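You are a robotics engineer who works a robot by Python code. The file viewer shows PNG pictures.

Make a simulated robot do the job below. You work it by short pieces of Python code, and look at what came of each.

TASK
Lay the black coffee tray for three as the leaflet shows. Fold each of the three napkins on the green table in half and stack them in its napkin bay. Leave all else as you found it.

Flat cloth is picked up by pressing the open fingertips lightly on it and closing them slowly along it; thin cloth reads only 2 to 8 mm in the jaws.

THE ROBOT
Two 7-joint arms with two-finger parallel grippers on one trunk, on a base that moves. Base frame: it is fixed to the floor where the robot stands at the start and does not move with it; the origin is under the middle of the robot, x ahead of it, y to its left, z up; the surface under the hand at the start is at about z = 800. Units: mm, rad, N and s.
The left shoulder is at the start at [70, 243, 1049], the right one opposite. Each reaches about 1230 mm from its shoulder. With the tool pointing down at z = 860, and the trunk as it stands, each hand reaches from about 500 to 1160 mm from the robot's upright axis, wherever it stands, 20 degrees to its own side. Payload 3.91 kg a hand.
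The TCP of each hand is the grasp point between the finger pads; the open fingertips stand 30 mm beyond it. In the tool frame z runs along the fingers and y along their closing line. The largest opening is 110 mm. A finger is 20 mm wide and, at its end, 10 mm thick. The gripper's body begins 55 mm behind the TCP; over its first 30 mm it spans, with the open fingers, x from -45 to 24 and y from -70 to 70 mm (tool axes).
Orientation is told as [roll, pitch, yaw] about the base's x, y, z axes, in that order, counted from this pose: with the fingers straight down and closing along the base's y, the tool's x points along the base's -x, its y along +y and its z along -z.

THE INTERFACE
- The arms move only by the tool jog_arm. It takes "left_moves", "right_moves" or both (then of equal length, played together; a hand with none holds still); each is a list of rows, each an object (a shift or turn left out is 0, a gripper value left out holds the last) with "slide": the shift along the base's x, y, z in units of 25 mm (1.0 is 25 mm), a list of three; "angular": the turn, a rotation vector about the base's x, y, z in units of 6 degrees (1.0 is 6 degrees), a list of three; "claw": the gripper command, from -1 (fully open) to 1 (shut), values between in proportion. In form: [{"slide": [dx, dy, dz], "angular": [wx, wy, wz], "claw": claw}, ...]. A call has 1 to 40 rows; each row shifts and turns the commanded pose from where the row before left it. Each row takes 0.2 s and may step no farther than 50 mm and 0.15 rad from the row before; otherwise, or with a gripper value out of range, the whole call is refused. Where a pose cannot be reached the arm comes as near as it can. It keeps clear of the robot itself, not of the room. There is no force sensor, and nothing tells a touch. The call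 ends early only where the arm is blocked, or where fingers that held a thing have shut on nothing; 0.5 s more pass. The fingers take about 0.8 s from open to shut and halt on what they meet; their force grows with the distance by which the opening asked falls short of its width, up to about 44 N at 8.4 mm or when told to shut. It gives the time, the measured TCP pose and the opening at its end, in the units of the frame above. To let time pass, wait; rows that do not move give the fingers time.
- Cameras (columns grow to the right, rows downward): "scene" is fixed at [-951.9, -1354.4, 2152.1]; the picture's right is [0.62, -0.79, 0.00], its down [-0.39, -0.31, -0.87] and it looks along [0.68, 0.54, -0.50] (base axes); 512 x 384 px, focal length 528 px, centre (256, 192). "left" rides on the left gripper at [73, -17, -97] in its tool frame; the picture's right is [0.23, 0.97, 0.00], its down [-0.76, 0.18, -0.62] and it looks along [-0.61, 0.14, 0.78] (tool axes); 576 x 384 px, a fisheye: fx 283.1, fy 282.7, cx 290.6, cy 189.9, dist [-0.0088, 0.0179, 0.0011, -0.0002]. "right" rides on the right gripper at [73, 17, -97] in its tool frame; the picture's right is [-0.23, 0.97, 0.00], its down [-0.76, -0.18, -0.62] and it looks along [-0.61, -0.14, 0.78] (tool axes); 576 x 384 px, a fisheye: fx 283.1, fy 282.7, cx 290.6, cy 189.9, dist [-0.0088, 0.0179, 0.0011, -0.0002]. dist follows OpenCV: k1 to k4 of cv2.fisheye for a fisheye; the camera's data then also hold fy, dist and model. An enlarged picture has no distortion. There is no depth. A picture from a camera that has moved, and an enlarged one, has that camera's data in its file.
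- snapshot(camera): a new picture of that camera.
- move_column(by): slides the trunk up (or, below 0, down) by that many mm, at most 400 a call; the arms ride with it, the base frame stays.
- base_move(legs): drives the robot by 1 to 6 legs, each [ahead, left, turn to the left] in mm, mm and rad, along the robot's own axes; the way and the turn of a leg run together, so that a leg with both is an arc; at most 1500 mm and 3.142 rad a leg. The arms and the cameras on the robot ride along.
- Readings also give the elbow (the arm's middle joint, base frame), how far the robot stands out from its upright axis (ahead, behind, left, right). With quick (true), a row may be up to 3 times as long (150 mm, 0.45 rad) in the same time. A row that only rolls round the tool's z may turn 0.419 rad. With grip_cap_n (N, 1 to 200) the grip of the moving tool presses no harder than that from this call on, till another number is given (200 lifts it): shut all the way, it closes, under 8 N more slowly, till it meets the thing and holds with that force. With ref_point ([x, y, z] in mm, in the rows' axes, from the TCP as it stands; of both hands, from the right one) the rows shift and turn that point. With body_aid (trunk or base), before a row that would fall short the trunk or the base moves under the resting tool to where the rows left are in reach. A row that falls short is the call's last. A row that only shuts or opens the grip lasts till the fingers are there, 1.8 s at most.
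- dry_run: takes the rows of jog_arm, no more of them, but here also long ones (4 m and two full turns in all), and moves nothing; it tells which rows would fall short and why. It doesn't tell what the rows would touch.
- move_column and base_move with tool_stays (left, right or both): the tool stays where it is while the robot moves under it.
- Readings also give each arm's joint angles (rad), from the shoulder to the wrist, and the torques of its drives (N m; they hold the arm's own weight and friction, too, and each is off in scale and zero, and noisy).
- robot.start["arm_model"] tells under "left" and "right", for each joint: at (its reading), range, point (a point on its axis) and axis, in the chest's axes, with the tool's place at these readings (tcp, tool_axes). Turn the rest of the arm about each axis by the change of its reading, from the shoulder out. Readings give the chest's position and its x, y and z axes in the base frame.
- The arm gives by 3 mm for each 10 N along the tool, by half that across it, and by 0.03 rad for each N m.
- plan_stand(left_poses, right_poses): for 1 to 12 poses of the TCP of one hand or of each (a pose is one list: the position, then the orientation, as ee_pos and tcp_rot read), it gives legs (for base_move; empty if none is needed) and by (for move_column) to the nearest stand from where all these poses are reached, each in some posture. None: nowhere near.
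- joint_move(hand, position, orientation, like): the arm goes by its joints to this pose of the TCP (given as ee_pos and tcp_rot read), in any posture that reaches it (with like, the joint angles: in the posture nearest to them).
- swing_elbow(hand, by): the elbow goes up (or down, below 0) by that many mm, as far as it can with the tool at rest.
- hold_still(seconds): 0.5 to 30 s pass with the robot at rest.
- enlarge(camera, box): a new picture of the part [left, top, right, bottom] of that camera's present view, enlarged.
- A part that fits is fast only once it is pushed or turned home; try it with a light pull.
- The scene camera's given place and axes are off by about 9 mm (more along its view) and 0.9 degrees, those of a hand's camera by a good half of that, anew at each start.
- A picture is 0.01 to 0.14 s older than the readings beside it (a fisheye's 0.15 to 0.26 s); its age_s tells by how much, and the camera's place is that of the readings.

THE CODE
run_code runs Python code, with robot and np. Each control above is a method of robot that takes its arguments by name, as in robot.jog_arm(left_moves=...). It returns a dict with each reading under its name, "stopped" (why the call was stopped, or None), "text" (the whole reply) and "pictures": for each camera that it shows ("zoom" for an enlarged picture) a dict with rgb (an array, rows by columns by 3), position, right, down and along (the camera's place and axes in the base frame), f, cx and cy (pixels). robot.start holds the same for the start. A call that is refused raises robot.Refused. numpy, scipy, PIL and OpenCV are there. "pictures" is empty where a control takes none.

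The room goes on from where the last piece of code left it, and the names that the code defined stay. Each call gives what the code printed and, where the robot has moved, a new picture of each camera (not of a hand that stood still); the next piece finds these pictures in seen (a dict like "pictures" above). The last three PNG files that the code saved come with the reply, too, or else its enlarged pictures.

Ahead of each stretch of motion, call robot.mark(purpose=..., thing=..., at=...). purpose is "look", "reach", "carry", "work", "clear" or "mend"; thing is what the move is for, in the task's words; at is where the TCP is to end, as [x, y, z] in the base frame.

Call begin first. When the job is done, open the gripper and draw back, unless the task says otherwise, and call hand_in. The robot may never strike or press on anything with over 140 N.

Request:
begin()

```text
The code runs in /workdir/runs/start0.
time_s: 0.0
left_ee_pos: [689.8, 76.3, 1000.0]
left_tcp_rot: [0.0, 0.002, 0.002]
left_gripper_width: 110.0
left_joint angles: [1.714, 0.66, -1.457, 1.944, 1.745, -1.712, 1.304]
left_joint torques: [45.04, 1.65, 19.11, -2.3, -0.08, -0.37, 0.71]
left_elbow: [514.0, 545.0, 1118.0]
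right_ee_pos: [662.9, -493.3, 1066.5]
right_tcp_rot: [0.0, 0.0, 0.002]
right_gripper_width: 110.0
right_joint angles: [2.346, 1.243, -2.077, 1.895, -1.283, 1.714, -2.531]
right_joint torques: [33.81, -23.93, 15.15, -3.33, 0.12, 0.3, 0.32]
right_elbow: [229.0, -744.0, 1179.0]
trunk travel left (down, up): [-494.0, 446.0]
robot x, y, heading: [2.1, -0.9, 0.0]
stands out: [740.0, 270.0, 620.0, 840.0]
chest position: [9.0, -2.5, 1048.4]
chest axes: [[1.0, 0.0001, -0.0086], [-0.0001, 1.0, 0.0024], [0.0086, -0.0024, 1.0]]
at 0 s; pictures: scene, right, left
```

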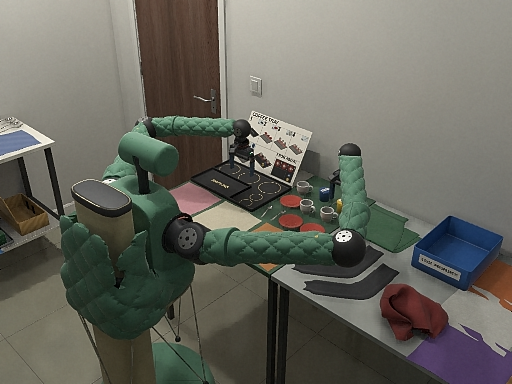

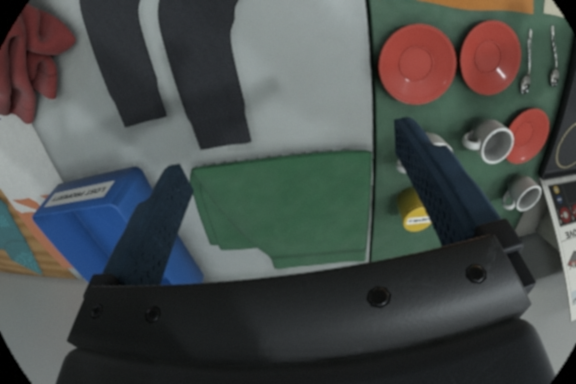

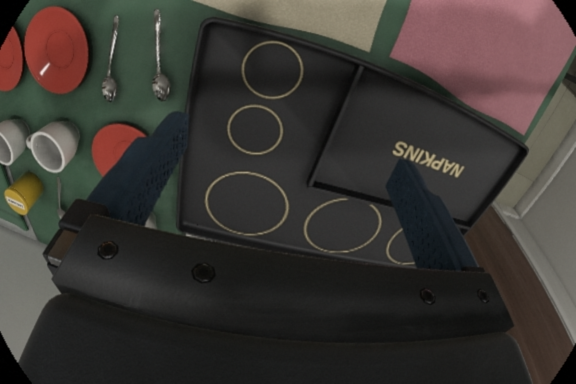

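```python
from PIL import Image
print(robot.start.keys())
for k,v in robot.start['pictures'].items():
    print(k,{a:b for a,b in v.items() if a!='rgb'})
print(robot.start['arm_model'])
r=robot.enlarge(camera='scene',box=[240,105,325,190])
print(r['text'])
r=robot.enlarge(camera='scene',box=[160,150,290,250])
r=robot.enlarge(camera='scene',box=[245,165,365,275])
```

```text
dict_keys(['stopped', 'text', 'time_s', 'left_ee_pos', 'left_tcp_rot', 'left_gripper_width', 'left_joint angles', 'left_joint torques', 'left_elbow', 'right_ee_pos', 'right_tcp_rot', 'right_gripper_width', 'right_joint angles', 'right_joint torques', 'right_elbow', 'trunk travel left (down, up)', 'robot x, y, heading', 'stands out', 'chest position', 'chest axes', 'pictures', 'arm_model'])
scene {'position': array([ -951.9, -1354.4,  2152.1]), 'right': array([ 0.6189, -0.7854,  0.    ]), 'down': array([-0.3934, -0.31  , -0.8655]), 'along': array([ 0.6798,  0.5357, -0.5009]), 'f': 527.5, 'cx': 256.0, 'cy': 192.0, 'age_s': 0.113}
right {'position': array([ 589.8, -476.1, 1163.5]), 'right': array([2.280e-01, 9.737e-01, 2.000e-04]), 'down': array([ 0.7615, -0.1784,  0.6231]), 'along': array([ 0.6067, -0.1419, -0.7822]), 'f': 283.1, 'cx': 290.6, 'cy': 189.9, 'fy': 282.7, 'dist': array([-0.0088,  0.0179,  0.0011, -0.0002]), 'model': 'fisheye', 'age_s': 0.25}
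left {'position': array([ 616.2,   60. , 1098.6]), 'right': array([-2.261e-01,  9.741e-01,  2.000e-04]), 'down': array([0.7623, 0.1769, 0.6226]), 'along': array([ 0.6064,  0.1409, -0.7825]), 'f': 283.1, 'cx': 290.6, 'cy': 189.9, 'fy': 282.7, 'dist': array([-0.0088,  0.0179,  0.0011, -0.0002]), 'model': 'fisheye', 'age_s': 0.211}
{'left': {'at': [1.71444, 0.66026, -1.457, 1.94447, 1.74498, -1.71147, 1.30394], 'range': [[-1.15192, 2.96706], [-0.40143, 2.56563], [-2.56563, 2.56563], [0.03491, 2.51327], [-2.86234, 2.86234], [-2.00713, 2.00713], [-3.00197, 3.00197]], 'point': [[61.0, 158.4, 0.9], [61.0, 245.0, 0.7], [187.6, 344.5, 19.9], [504.9, 547.7, 72.3], [581.3, 405.9, 103.0], [669.5, 82.0, 153.6], [670.4, 81.7, 98.6]], 'axis': [[0.0, -1.0, 0.0024], [-0.1516, 0.0024, 0.9884], [-0.7807, -0.6136, -0.1183], [0.2194, -0.092, -0.9713], [-0.2597, 0.9541, -0.149], [-0.9642, -0.2647, -0.0143], [-0.0161, 0.0049, 0.9999]], 'slides': [False, False, False, False, False, False, False], 'tcp': [672.5, 81.0, -36.4], 'tool_axes': [[-0.9999, -0.001, -0.0161], [-0.0009, 1.0, -0.0049], [0.0161, -0.0049, -0.9999]]}, 'right': {'at': [2.34502, 1.2432, -2.07712, 1.89508, -1.28317, 1.71426, -2.53125], 'range': [[-1.15192, 2.96706], [-0.40143, 2.56563], [-2.56563, 2.56563], [0.03491, 2.51327], [-2.86234, 2.86234], [-2.00713, 2.00713], [-3.00197, 3.00197]], 'point': [[61.0, -153.4, 1.6], [61.0, -240.0, 1.8], [98.0, -393.5, 39.0], [218.8, -741.3, 134.7], [366.9, -680.4, 170.1], [641.2, -487.3, 222.4], [642.1, -487.6, 167.4]], 'axis': [[0.0, -1.0, 0.0024], [0.7052, -0.0017, -0.709], [0.2281, -0.9463, 0.2292], [-0.2912, 0.1583, 0.9435], [0.808, 0.5688, 0.1539], [-0.5738, 0.8189, -0.0137], [0.017, -0.0049, -0.9998]], 'slides': [False, False, False, False, False, False, False], 'tcp': [644.4, -488.3,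 32.4], 'tool_axes': [[-0.9999, -0.0011, -0.017], [-0.001, 1.0, -0.0049], [0.017, -0.0049, -0.9998]]}}
4.52 times; it has an f, cx and cy of its own
at 0 s; pictures: 002_zoom.png, 003_zoom.png, 004_zoom.png
```

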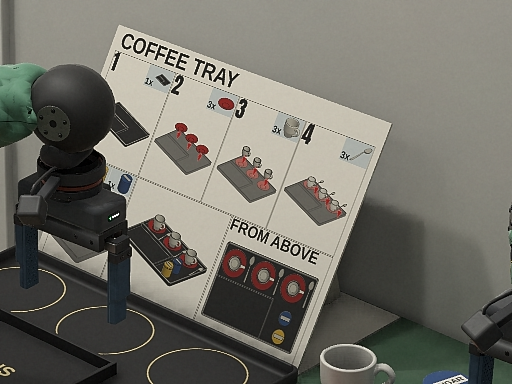

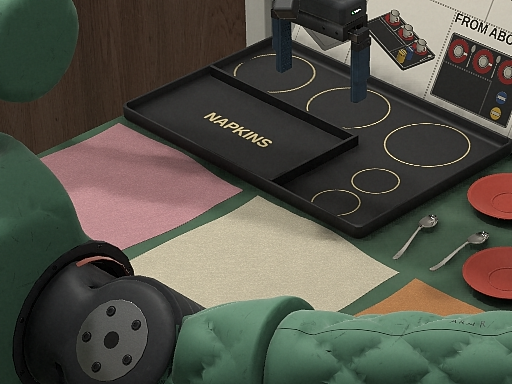

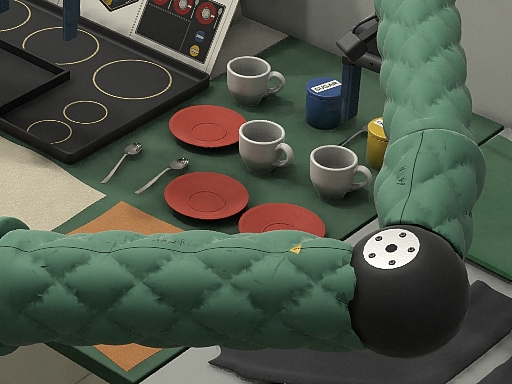

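```python
import cv2
r=robot.enlarge(camera='scene',box=[265,150,305,190]);
Image.fromarray(r['pictures']['zoom']['rgb']).resize((1024,768),Image.LANCZOS).save('a.png')
print({a:b for a,b in r['pictures']['zoom'].items() if a!='rgb'})
r=robot.enlarge(camera='scene',box=[252,112,308,154]);
Image.fromarray(r['pictures']['zoom']['rgb']).resize((1024,768),Image.LANCZOS).save('b.png')
r=robot.enlarge(camera='scene',box=[238,130,288,168]);
Image.fromarray(r['pictures']['zoom']['rgb']).resize((1024,768),Image.LANCZOS).save('c.png')
```

```text
{'position': array([ -951.9, -1354.4,  2152.1]), 'right': array([ 0.6189, -0.7854,  0.    ]), 'down': array([-0.3934, -0.31  , -0.8655]), 'along': array([ 0.6798,  0.5357, -0.5009]), 'f': 5064.2, 'cx': -22.4, 'cy': 403.2, 'age_s': 0.113}
at 0 s; pictures: a.png, b.png, c.png
```

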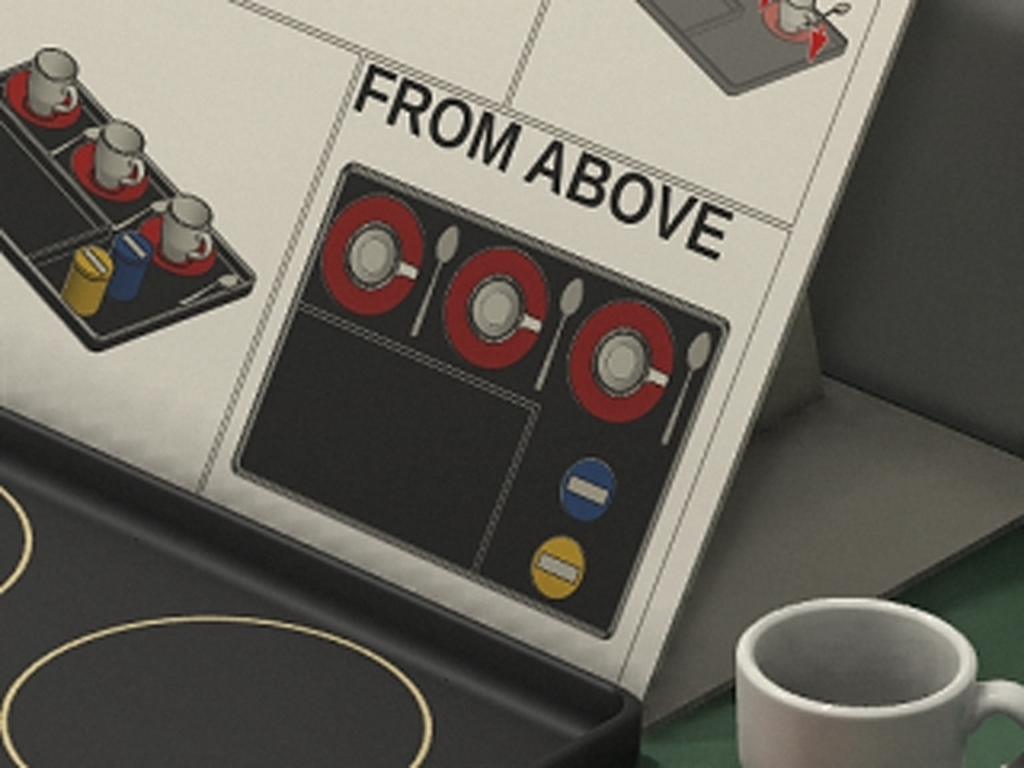

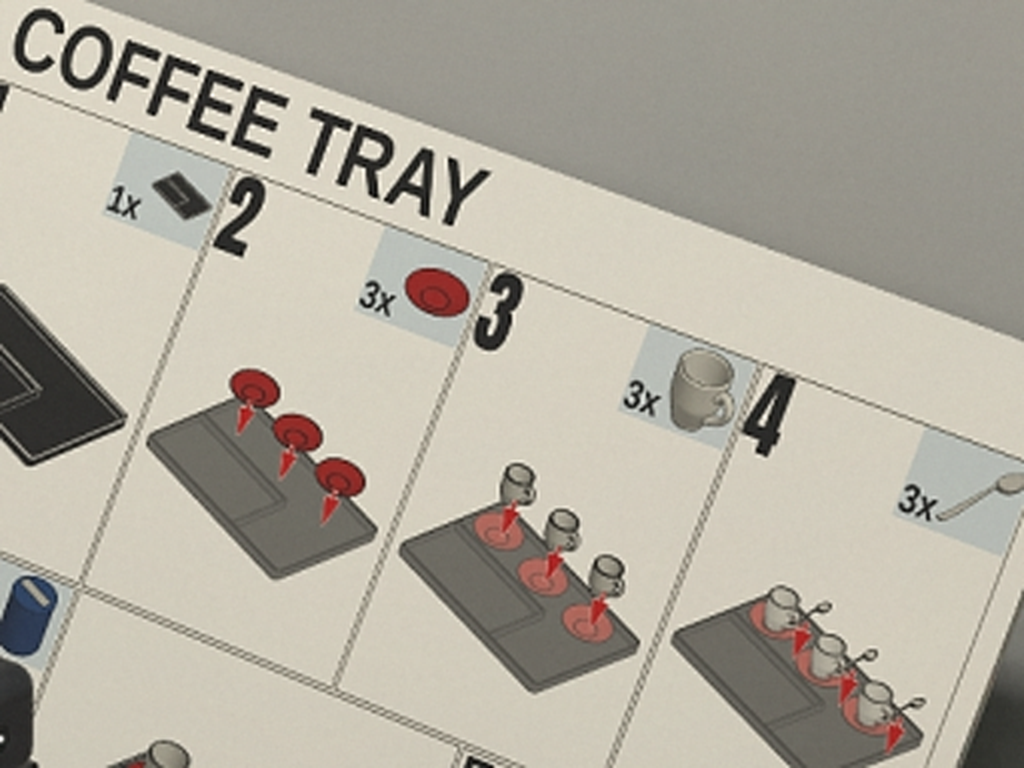

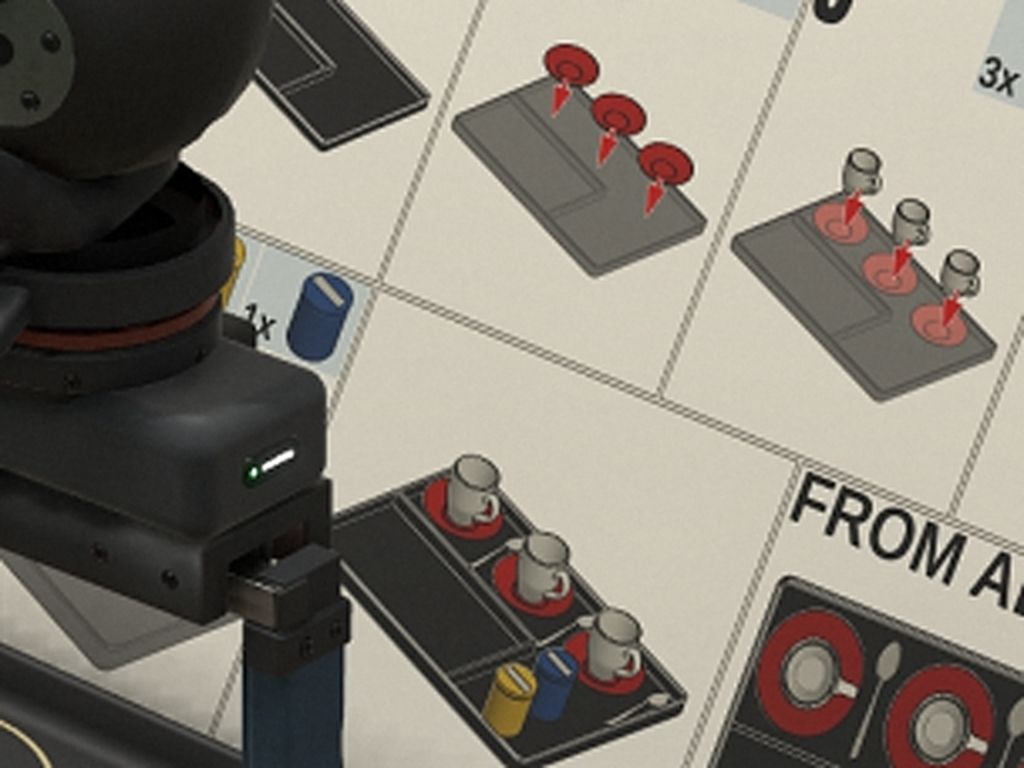

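```python
import cv2, pickle
from scipy.spatial.transform import Rotation as Rot
def proj(c,P):
    P=np.asarray(P,float); d=P-c['position']
    x=d@c['right']; y=d@c['down']; z=d@c['along']
    if c.get('model')=='fisheye':
        r=np.hypot(x,y); th=np.arctan2(r,z); k=c['dist']
        td=th*(1+k[0]*th**2+k[1]*th**4+k[2]*th**6+k[3]*th**8)
        s=td/np.maximum(r,1e-9)
        return np.stack([c['f']*x*s+c['cx'],c['fy']*y*s+c['cy']],-1)
    z=np.where(z>1,z,np.nan)
    return np.stack([c['f']*x/z+c['cx'],c.get('fy',c['f'])*y/z+c['cy']],-1)
def ray(c,uv):
    uv=np.asarray(uv,float)
    a=(uv[...,0]-c['cx'])/c['f']; b=(uv[...,1]-c['cy'])/c.get('fy',c['f'])
    if c.get('model')=='fisheye':
        td=np.hypot(a,b); th=td.copy(); k=c['dist']
        for i in range(20):
            th=td/(1+k[0]*th**2+k[1]*th**4+k[2]*th**6+k[3]*th**8)
        s=np.sin(th)/np.maximum(td,1e-9)
        d=(a*s)[...,None]*c['right']+(b*s)[...,None]*c['down']+np.cos(th)[...,None]*c['along']
    else:
        d=a[...,None]*c['right']+b[...,None]*c['down']+c['along']
    return d/np.linalg.norm(d,axis=-1,keepdims=True)
def hit(c,uv,z):
    d=ray(c,uv); t=(z-c['position'][2])/d[...,2]
    return c['position']+d*t[...,None]
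def tri(lst):
    A=np.zeros((3,3));b=np.zeros(3)
    for c,uv in lst:
        d=ray(c,uv);M=np.eye(3)-np.outer(d,d);A+=M;b+=M@c['position']
    P=np.linalg.solve(A,b)
    return P,[np.linalg.norm(np.cross(P-c['position'],ray(c,uv))) for c,uv in lst]
def warp(c,z,xr,yr,s):
    # image: up=+x, left=+y
    xs=np.arange(xr[1],xr[0],-1/s); ys=np.arange(yr[1],yr[0],-1/s)
    X,Y=np.meshgrid(xs,ys,indexing='ij')
    P=np.stack([X,Y,np.full_like(X,z)],-1)
    uv=np.nan_to_num(proj(c,P),nan=-100).astype(np.float32)
    im=cv2.remap(c['rgb'],uv[...,0]-0.5,uv[...,1]-0.5,cv2.INTER_CUBIC)
    h,w=c['rgb'].shape[:2]
    m=(uv[...,0]>2)&(uv[...,0]<w-2)&(uv[...,1]>2)&(uv[...,1]<h-2)
    return im,m
def grid(im,xr,yr,s,step=50):
    im=np.ascontiguousarray(im.copy()); ov=im.copy()
    for x in np.arange(np.ceil(xr[0]/step)*step,xr[1],step):
        v=int(round((xr[1]-x)*s)); cv2.line(ov,(0,v),(im.shape[1],v),(0,255,255),1)
    for y in np.arange(np.ceil(yr[0]/step)*step,yr[1],step):
        u=int(round((yr[1]-y)*s)); cv2.line(ov,(u,0),(u,im.shape[0]),(0,255,255),1)
    im=cv2.addWeighted(im,0.75,ov,0.25,0)
    for x in np.arange(np.ceil(xr[0]/step)*step,xr[1],step):
        v=int(round((xr[1]-x)*s)); cv2.putText(im,str(int(x)),(2,v-2),0,0.4,(0,255,255),1)
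    for y in np.arange(np.ceil(yr[0]/step)*step,yr[1],step):
        u=int(round((yr[1]-y)*s)); cv2.putText(im,str(int(y)),(u+2,12),0,0.4,(0,255,255),1)
    return im
def ortho(cs,z,xr,yr,s=1.0,step=50,name=None,gain=1.0):
    if isinstance(cs,dict): cs=[cs]
    out=None
    for c in cs:
        im,m=warp(c,z,xr,yr,s)
        if out is None: out=np.zeros_like(im)
        out[m]=im[m]
    raw=out.copy()
    out=np.clip(255*(out/255.)**(1/gain),0,255).astype(np.uint8)
    if step: out=grid(out,xr,yr,s,step)
    if name: Image.fromarray(out).save(name)
    return raw
def zoom(cam,box):
    return robot.enlarge(camera=cam,box=[int(b) for b in box])['pictures']['zoom']
def tiles(cam,box,w,h,ov=6):
    out=[]
    for t in range(box[1],box[3],h-ov):
        for l in range(box[0],box[2],w-ov):
            W,H=(512,384) if cam=='scene' else (576,384)
            l2=min(l,W-w);t2=min(t,H-h)
            out.append(zoom(cam,[l2,t2,l2+w,t2+h]))
    return out
S0=robot.start['pictures']
sc0=tiles('scene',[140,105,390,290],88,66)
L0=tiles('left',[0,0,570,280],144,96,20)
R0=tiles('right',[288,0,570,280],144,96,20)
print(len(sc0),len(L0),len(R0))
print({a:b for a,b in L0[3].items() if a!='rgb'},L0[3]['rgb'].shape)
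ortho([S0['scene']]+sc0,800,(300,1100),(-600,600),1.0,name='a.png',gain=1.3)
ortho([S0['left']]+L0,800,(300,1100),(-600,600),1.0,name='b.png',gain=1.3)
ortho([S0['right']]+R0,800,(300,1100),(-600,600),1.0,name='c.png',gain=1.3)
```

```text
16 20 12
{'position': array([ 616.2,   60. , 1098.6]), 'right': array([-2.261e-01,  9.741e-01,  2.000e-04]), 'down': array([0.7623, 0.1769, 0.6226]), 'along': array([ 0.6064,  0.1409, -0.7825]), 'f': 598.0, 'cx': -184.4, 'cy': 714.9, 'age_s': 0.211} (576, 576, 3)
at 0 s; pictures: a.png, b.png, c.png
```

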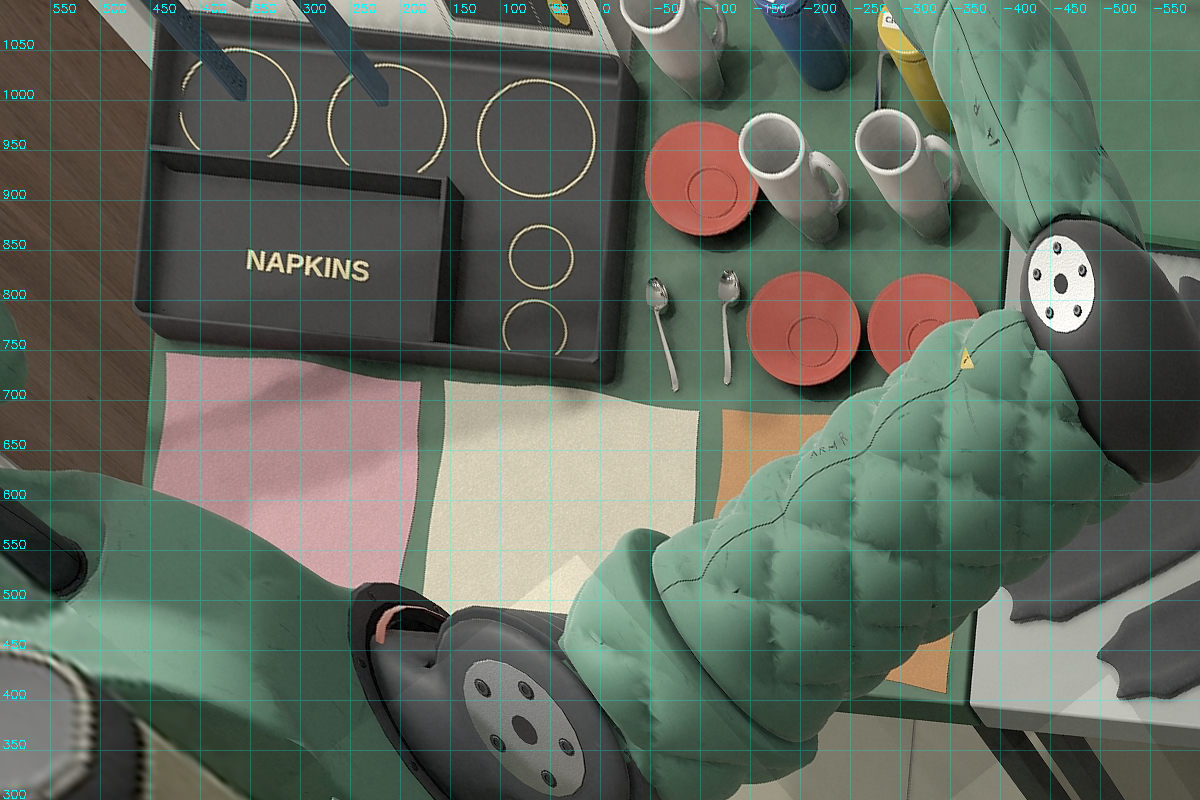

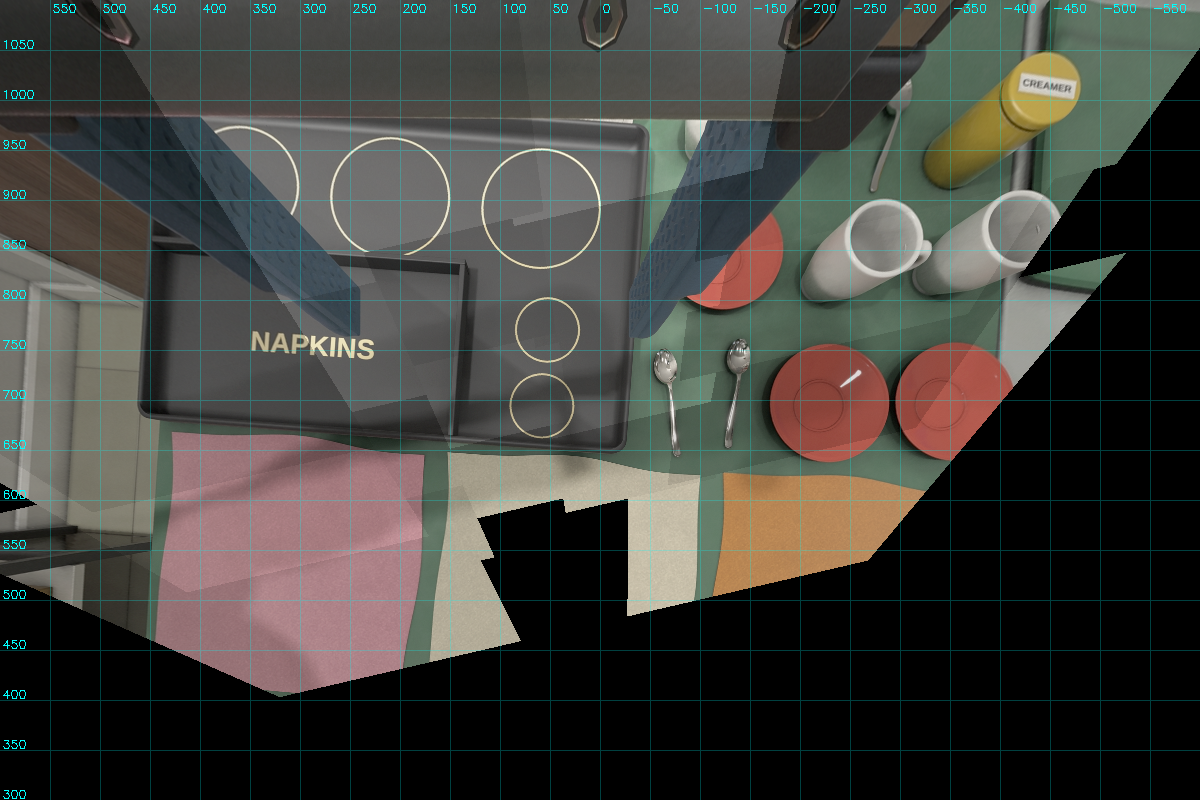

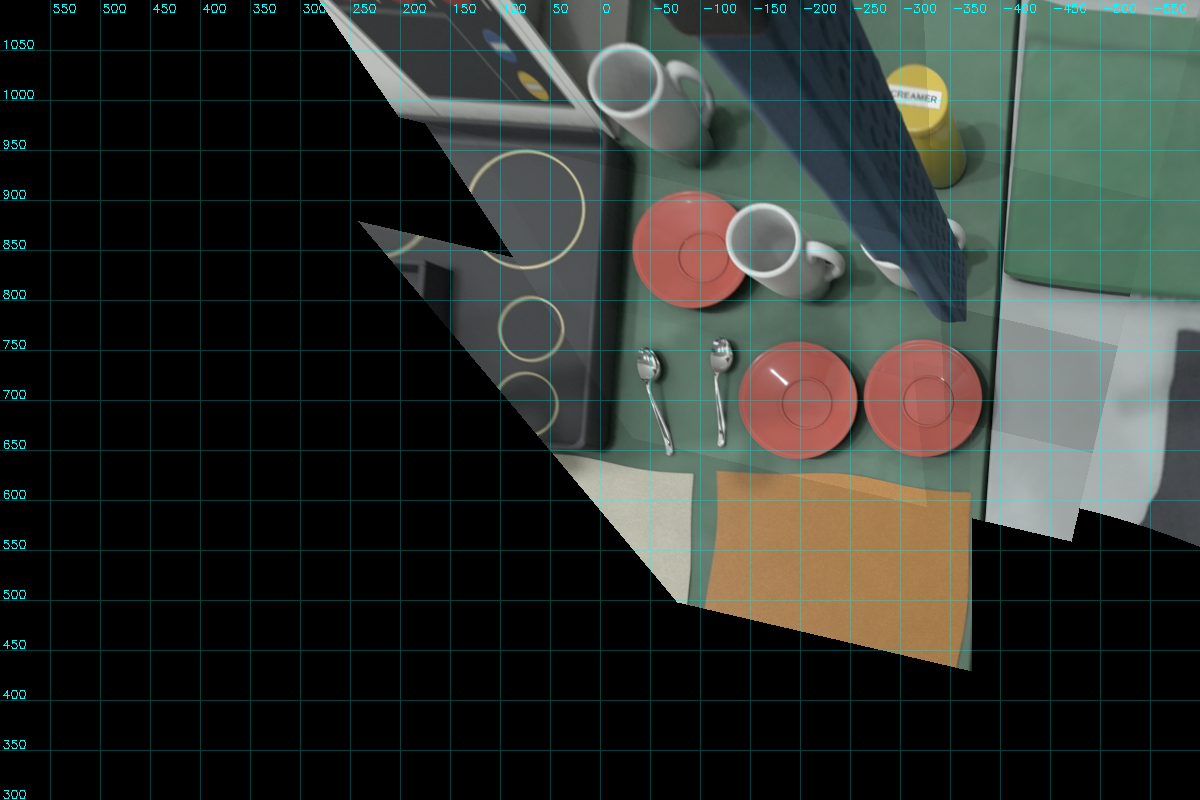

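```python
zl=zoom('left',[0,0,110,100]); zr=zoom('right',[370,10,530,115])
Image.fromarray(zr['rgb']).resize((1152,int(1152*zr['rgb'].shape[0]/zr['rgb'].shape[1])),Image.LANCZOS).save('a.png')
zs=zoom('scene',[272,192,336,240])
Image.fromarray(zs['rgb']).resize((1024,768),Image.LANCZOS).save('b.png')
Image.fromarray(zl['rgb']).resize((1000,int(1000*zl['rgb'].shape[0]/zl['rgb'].shape[1])),Image.LANCZOS).save('c.png')
print(zl['rgb'].shape,zr['rgb'].shape,zs['rgb'].shape)
```

```text
(576, 576, 3) (576, 576, 3) (384, 512, 3)
at 0 s; pictures: a.png, b.png, c.png
```

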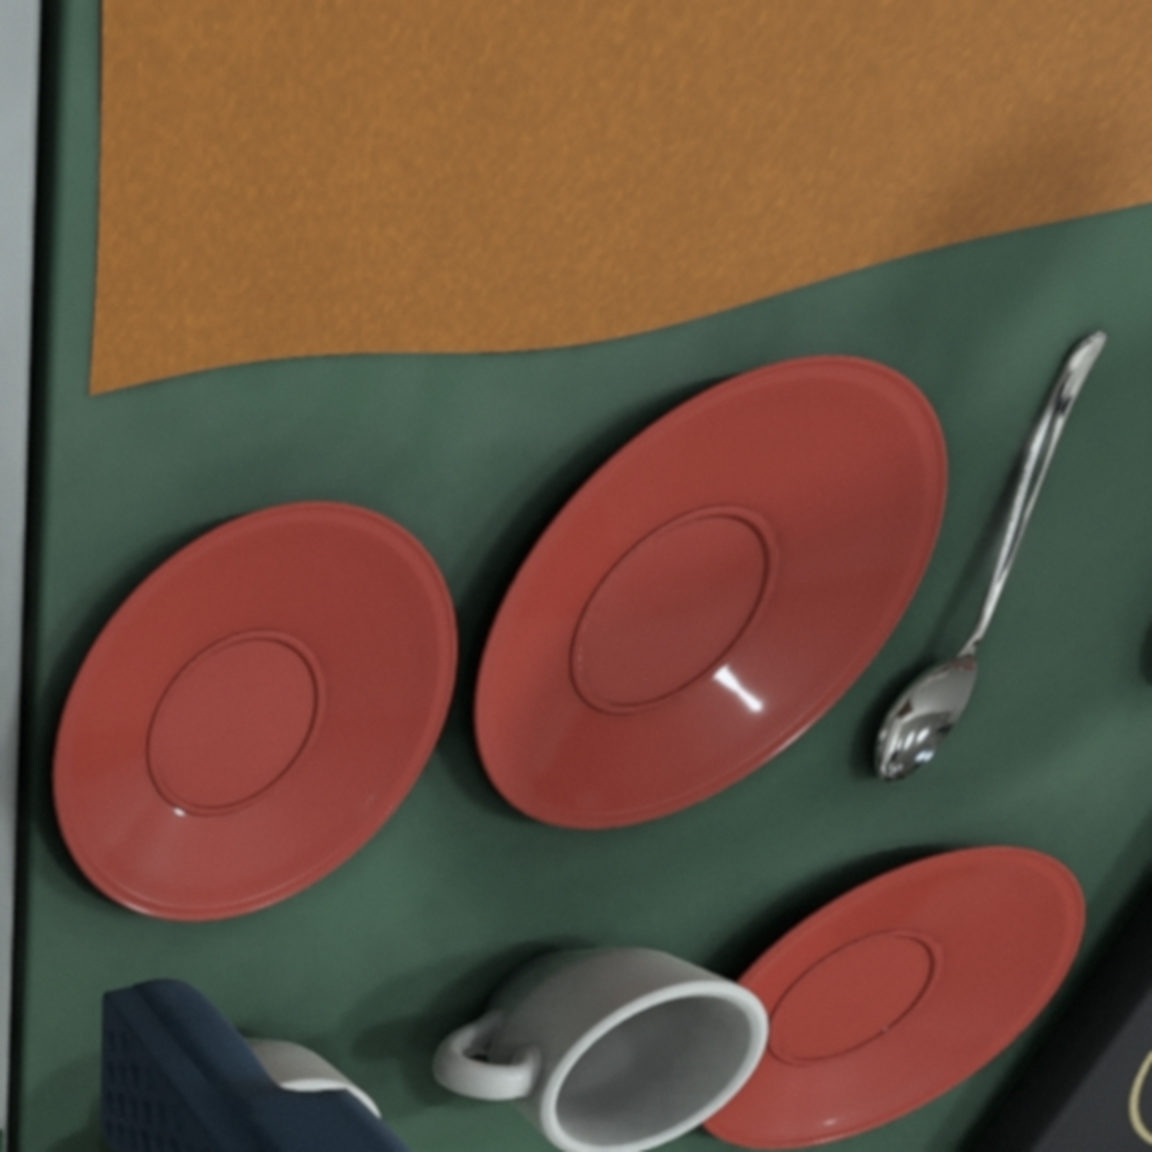

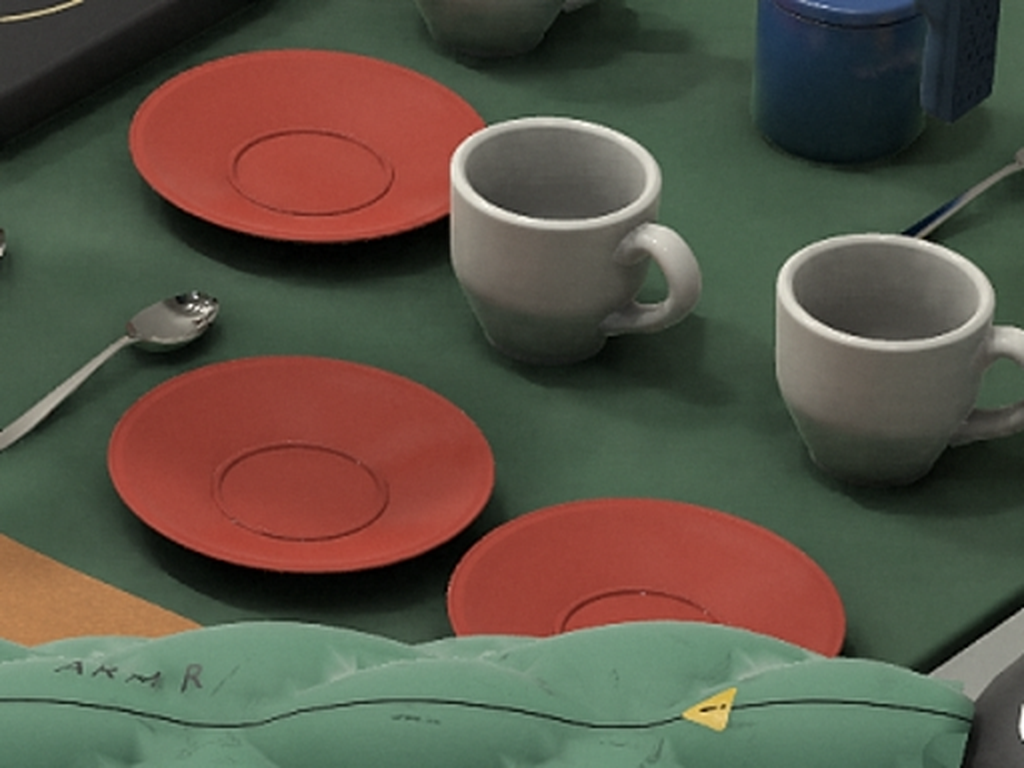

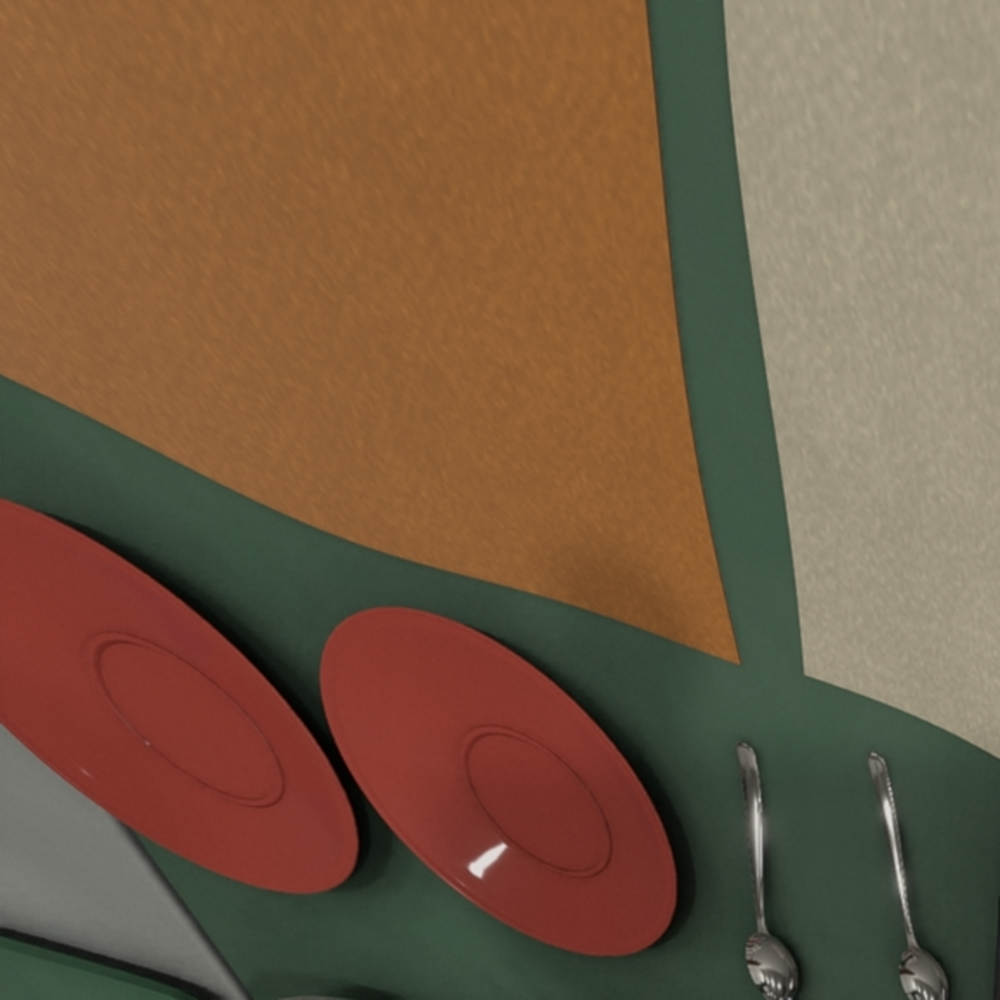

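```python
def look(cam,base,P,rad,minbox=24):
    # enlarged picture around world point P with world radius rad
    P=np.array(P,float)
    pts=P+rad*np.array([[1,1,0],[1,-1,0],[-1,1,0],[-1,-1,0],[0,0,0]])
    uv=proj(base,pts); lo=uv.min(0); hi=uv.max(0)
    H,W=base['rgb'].shape[:2]
    c=(lo+hi)/2; h=np.maximum((hi-lo)/2,minbox/2)
    box=[max(0,c[0]-h[0]),max(0,c[1]-h[1]),min(W,c[0]+h[0]),min(H,c[1]+h[1])]
    return zoom(cam,box)
def patch(c,P,rad=20,s=8,gain=1.2,step=10):
    xr=(P[0]-rad,P[0]+rad);yr=(P[1]-rad,P[1]+rad)
    im,m=warp(c,P[2],xr,yr,s)
    im=np.clip(255*(im/255.)**(1/gain),0,255).astype(np.uint8)
    return grid(im,xr,yr,s,step) if step else im
def sheet(ims,ncol,name):
    h=max(i.shape[0] for i in ims);w=max(i.shape[1] for i in ims)
    nr=(len(ims)+ncol-1)//ncol
    o=np.zeros((nr*(h+4),ncol*(w+4),3),np.uint8)
    for k,i in enumerate(ims):
        o[(k//ncol)*(h+4):(k//ncol)*(h+4)+i.shape[0],(k%ncol)*(w+4):(k%ncol)*(w+4)+i.shape[1]]=i
    Image.fromarray(o).save(name)
guess={'scene':{'pFL':(747,434),'pFR':(719,180),'cFL':(720,156),'cFR':(689,-99),'oFL':(690,-122),'oNR':(407,-347)},
 'left':{'pFL':(668,428),'pFR':(646,176),'cFL':(648,152),'cFR':(625,-100),'oFL':(628,-123)},
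 'right':{'cFR':(626,-94),'oFL':(629,-117),'oFR':(607,-371)}}
ims=[];Z={}
for cam in guess:
    for k,p in guess[cam].items():
        z=look(cam,S0[cam],[*p,800],25);Z[cam,k]=z
        ims.append(patch(z,[*p,800],15,9))
sheet(ims,5,'a.png')
```

```text
at 0 s; pictures: a.png
```

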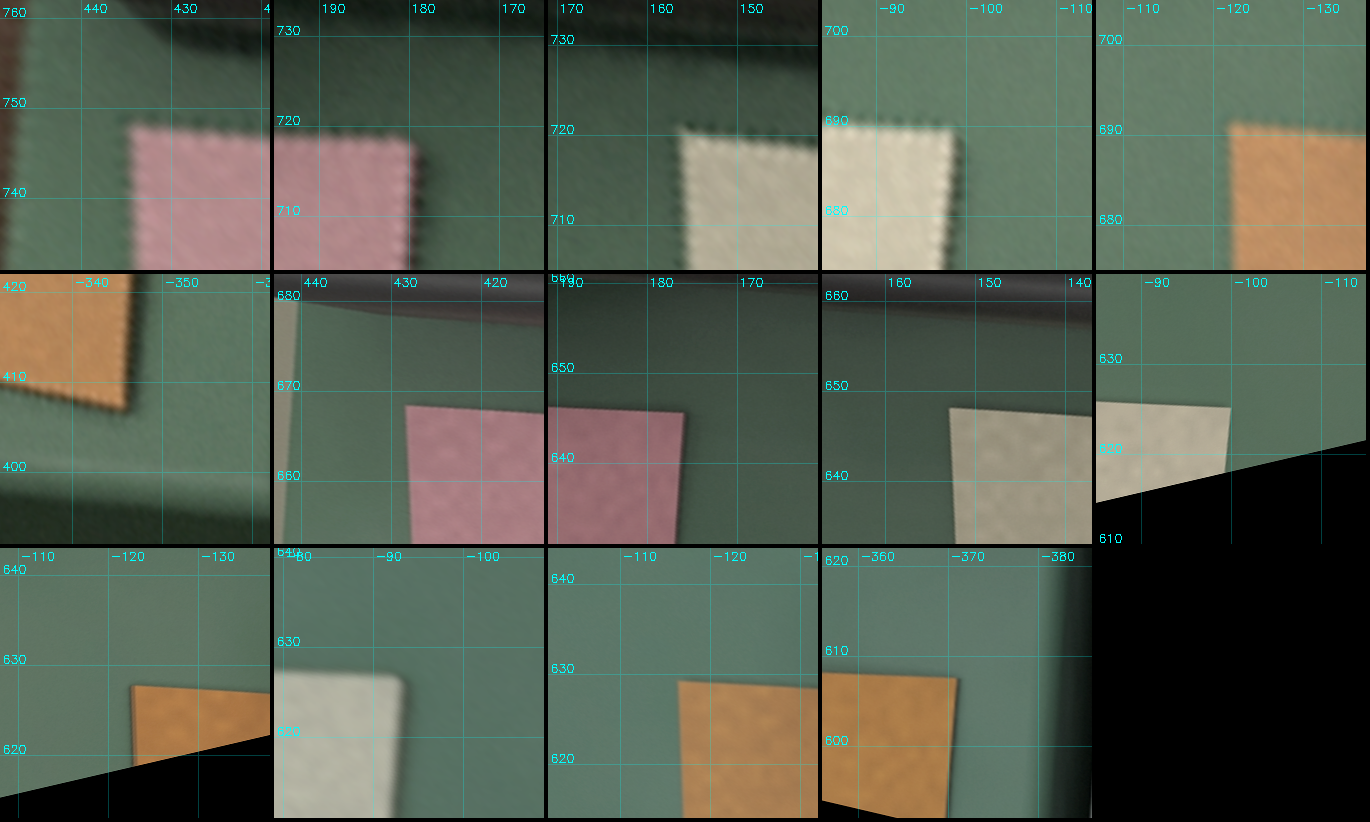

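```python
from scipy.optimize import least_squares
from scipy import ndimage as ndi
pts_obs={'scene':{'pFL':(748.3,434.7),'pFR':(718.5,179.2),'cFL':(720.5,156.4),'cFR':(689.5,-98.8),'oFL':(691.3,-121.6),'oNR':(406.7,-346)},
'left':{'pFL':(668.4,428.5),'pFR':(645.5,175.8),'cFL':(648.1,153.0),'cFR':(625.1,-100.0),'oFL':(627.7,-122.6)},
'right':{'cFR':(626.7,-93.5),'oFL':(629.2,-116.4),'oFR':(607.5,-371.1)}}
def sample(c,P):
    uv=np.nan_to_num(proj(c,P),nan=-100).astype(np.float32)
    return cv2.remap(c['rgb'].astype(np.float32),uv[...,0]-0.5,uv[...,1]-0.5,cv2.INTER_LINEAR)
def fitc(p):
    A=np.c_[2*p[:,0],2*p[:,1],np.ones(len(p))];s=np.linalg.lstsq(A,(p[:,:2]**2).sum(1),rcond=None)[0]
    c0=[s[0],s[1],np.sqrt(s[2]+s[0]**2+s[1]**2)]
    f=lambda q:np.hypot(p[:,0]-q[0],p[:,1]-q[1])-q[2]
    r=least_squares(f,c0,loss='cauchy',f_scale=0.5);return r.x,f(r.x)
def circ(c,C,r0,kind,w=7,n=90,tol=1.5):
    a=np.linspace(0,2*np.pi,n,endpoint=False); rr=np.arange(r0-w,r0+w,0.1)
    P=np.stack([C[0]+np.outer(np.cos(a),rr),C[1]+np.outer(np.sin(a),rr),np.full((n,len(rr)),float(C[2]))],-1)
    I=sample(c,P)
    if kind=='gold':
        f=ndi.gaussian_filter1d((I[...,0]+I[...,1])/2,5,axis=1); s=f-np.median(f,1)[:,None]; thr=25
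    elif kind=='red':
        f=I[...,0]-I[...,1]; s=-ndi.gaussian_filter1d(f,5,axis=1,order=1)*10; thr=12
    elif kind=='bright':
        f=I.mean(-1); s=-ndi.gaussian_filter1d(f,4,axis=1,order=1)*10; thr=8
    elif kind=='dark':
        f=ndi.gaussian_filter1d(I[...,0],4,axis=1); s=ndi.gaussian_filter1d(f,20,axis=1)-f; thr=2
    j=s.argmax(1); ok=(s.max(1)>thr)&(j>3)&(j<len(rr)-4)&(I.min(-1).min(-1)>0)
    p=P[np.arange(n),j][ok]
    if len(p)<8: return None,p
    q,res=fitc(p)
    return q,p[abs(res)<tol]
cg={'scene':{'gA':(992,361,59,'gold'),'gB':(977,213,59,'gold'),'gC':(962,63,59,'gold'),'gD':(843,59,32,'gold'),'gE':(769,65,32,'gold'),'s1':(922,-102,57,'red'),'s2':(772,-203,57,'red'),'s3':(770,-324,57,'red')},
'left':{'gA':(914,360,59,'gold'),'gB':(903,210,59,'gold'),'gC':(892,59,59,'gold'),'gD':(770,52,32,'gold'),'gE':(695,58,32,'gold'),'s1':(850,-123,59,'red'),'s2':(697,-229,59,'red'),'s3':(698,-355,59,'red')},
'right':{'gC':(891,74,59,'gold'),'gD':(771,68,32,'gold'),'gE':(696,74,32,'gold'),'s1':(850,-91,59,'red'),'s2':(700,-198,59,'red'),'s3':(702,-323,59,'red')}}
cobs={};ims=[]
for cam in cg:
    for k,(x,y,r0,kind) in cg[cam].items():
        z=look(cam,S0[cam],[x,y,800],r0+12);Z[cam,k]=z
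        q,p=circ(z,[x,y,800],r0,kind,tol=2)
        print(cam,k,None if q is None else q.round(1),len(p))
        cobs[cam,k]=p
        im=patch(z,[x,y,800],70,1.7,step=0)
        im=np.ascontiguousarray(im)
        for t in p: cv2.circle(im,(int((y+70-t[1])*1.7),int((x+70-t[0])*1.7)),1,(0,255,0),-1)
        ims.append(im)
sheet(ims,6,'a.png')
```

```text
scene gA [993.  362.4  57.9] 64
scene gB [976.8 213.1  58.3] 69
scene gC [962.2  64.2  57.9] 90
scene gD [843.3  59.3  31.1] 90
scene gE [768.7  65.8  31.2] 66
scene s1 [ 922.7 -101.    56.6] 65
scene s2 [ 772.2 -202.8   56.8] 74
scene s3 [ 770.8 -323.2   56.3] 57
left gA [913.9 361.5  59.2] 36
left gB [903.  210.1  59. ] 81
left gC [891.8  59.3  58.9] 90
left gD [770.5  52.9  31.6] 90
left gE [694.7  58.6  31.5] 90
left s1 [ 851.2 -122.7   59.9] 42
left s2 [ 697.4 -228.9   59.3] 87
left s3 [ 698.5 -354.7   59.7] 60
right gC [891.2  74.9  58.1] 52
right gD [771.3  68.6  31.2] 37
Traceback (most recent call last):
  File "code6", line 38, in <module>
    z=look(cam,S0[cam],[x,y,800],r0+12);Z[cam,k]=z
  File "code5", line 10, in look
    return zoom(cam,box)
  File "code3", line 70, in zoom
    return robot.enlarge(camera=cam,box=[int(b) for b in box])['pictures']['zoom']
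           ~~~~~~~~~~~~~^^^^^^^^^^^^^^^^^^^^^^^^^^^^^^^^^^^^^^
Refused: 579 is not a number from 0 to 576
at 0 s; pictures: 088_zoom.png, 089_zoom.png, 090_zoom.png
```

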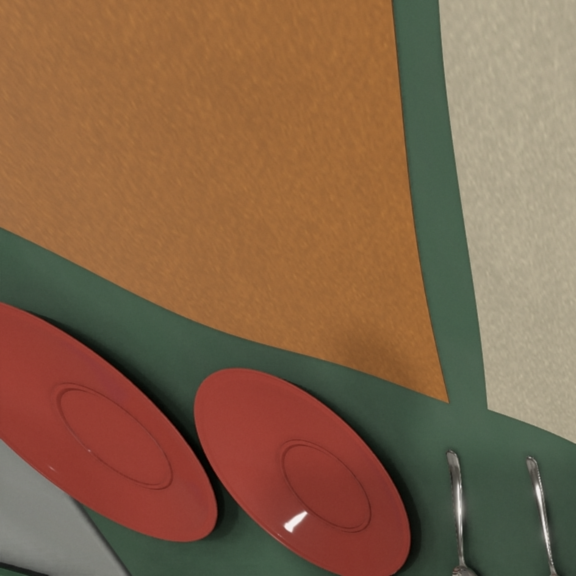

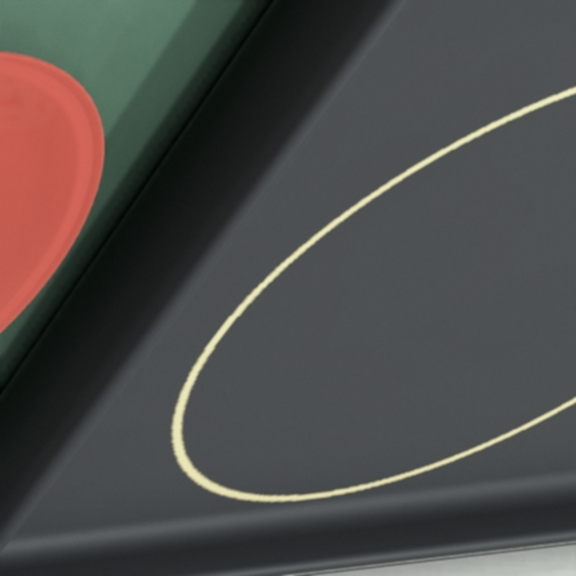

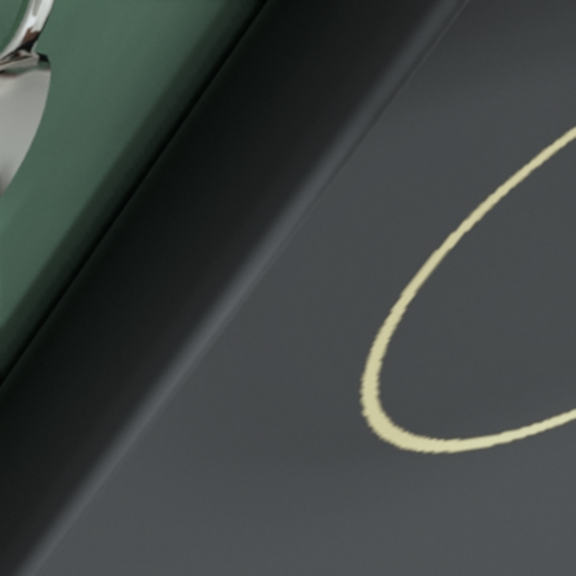

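```python
for k in ['s1','s2','s3']:
    cam='right';x,y,r0,kind=cg[cam][k]
    z=look(cam,S0[cam],[x,y,800],r0+12);Z[cam,k]=z
    q,p=circ(z,[x,y,800],r0,kind,tol=2);print(k,q.round(1),len(p));cobs[cam,k]=p
R0m=np.diag([-1.,1,-1])
def Rtool(rpy): return Rot.from_euler('xyz',rpy).as_matrix()@R0m
def toolpose(rd,h): return np.array(rd[h+'_ee_pos'],float),Rtool(rd[h+'_tcp_rot'])
ims=[]
FZ={}
for h in ['left','right']:
    p,R=toolpose(robot.start,h)
    print(h,(S0[h]['position']-p)@R, S0[h]['right']@R,S0[h]['down']@R,S0[h]['along']@R)
    for sg in (-1,1):
        P=p+R@np.array([0,55*sg,25]);uv=proj(S0[h],P)
        z=zoom(h,[uv[0]-30,uv[1]-25,uv[0]+30,uv[1]+35]);FZ[h,sg]=z
        im=np.ascontiguousarray(np.clip(255*(z['rgb']/255.)**0.6,0,255).astype(np.uint8))
        for t in [[10,55,30],[-10,55,30],[10,65,30],[-10,65,30],[10,55,0],[-10,55,0]]:
            u=proj(z,p+R@(np.array(t)*[1,sg,1]));cv2.circle(im,(int(u[0]),int(u[1])),3,(255,255,0),-1)
        ims.append(im)
sheet(ims,2,'a.png')
```

```text
s1 [851.  -91.2  58.7] 74
s2 [ 700.1 -197.8   58.8] 90
s3 [ 702.3 -322.6   58.8] 90
left [ 73.82950538 -16.1527675  -98.45253799] [2.24151301e-01 9.74550251e-01 2.48302799e-04] [-0.76140555  0.17537505 -0.62412406] [-0.60824437  0.13968692  0.78128507]
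right [ 73.06545382  17.3461655  -97.        ] [-2.29946943e-01  9.73242053e-01 -2.00000000e-04] [-0.76114168 -0.17992264 -0.6231    ] [-0.60641499 -0.14311312  0.7822    ]
at 0 s; pictures: a.png
```

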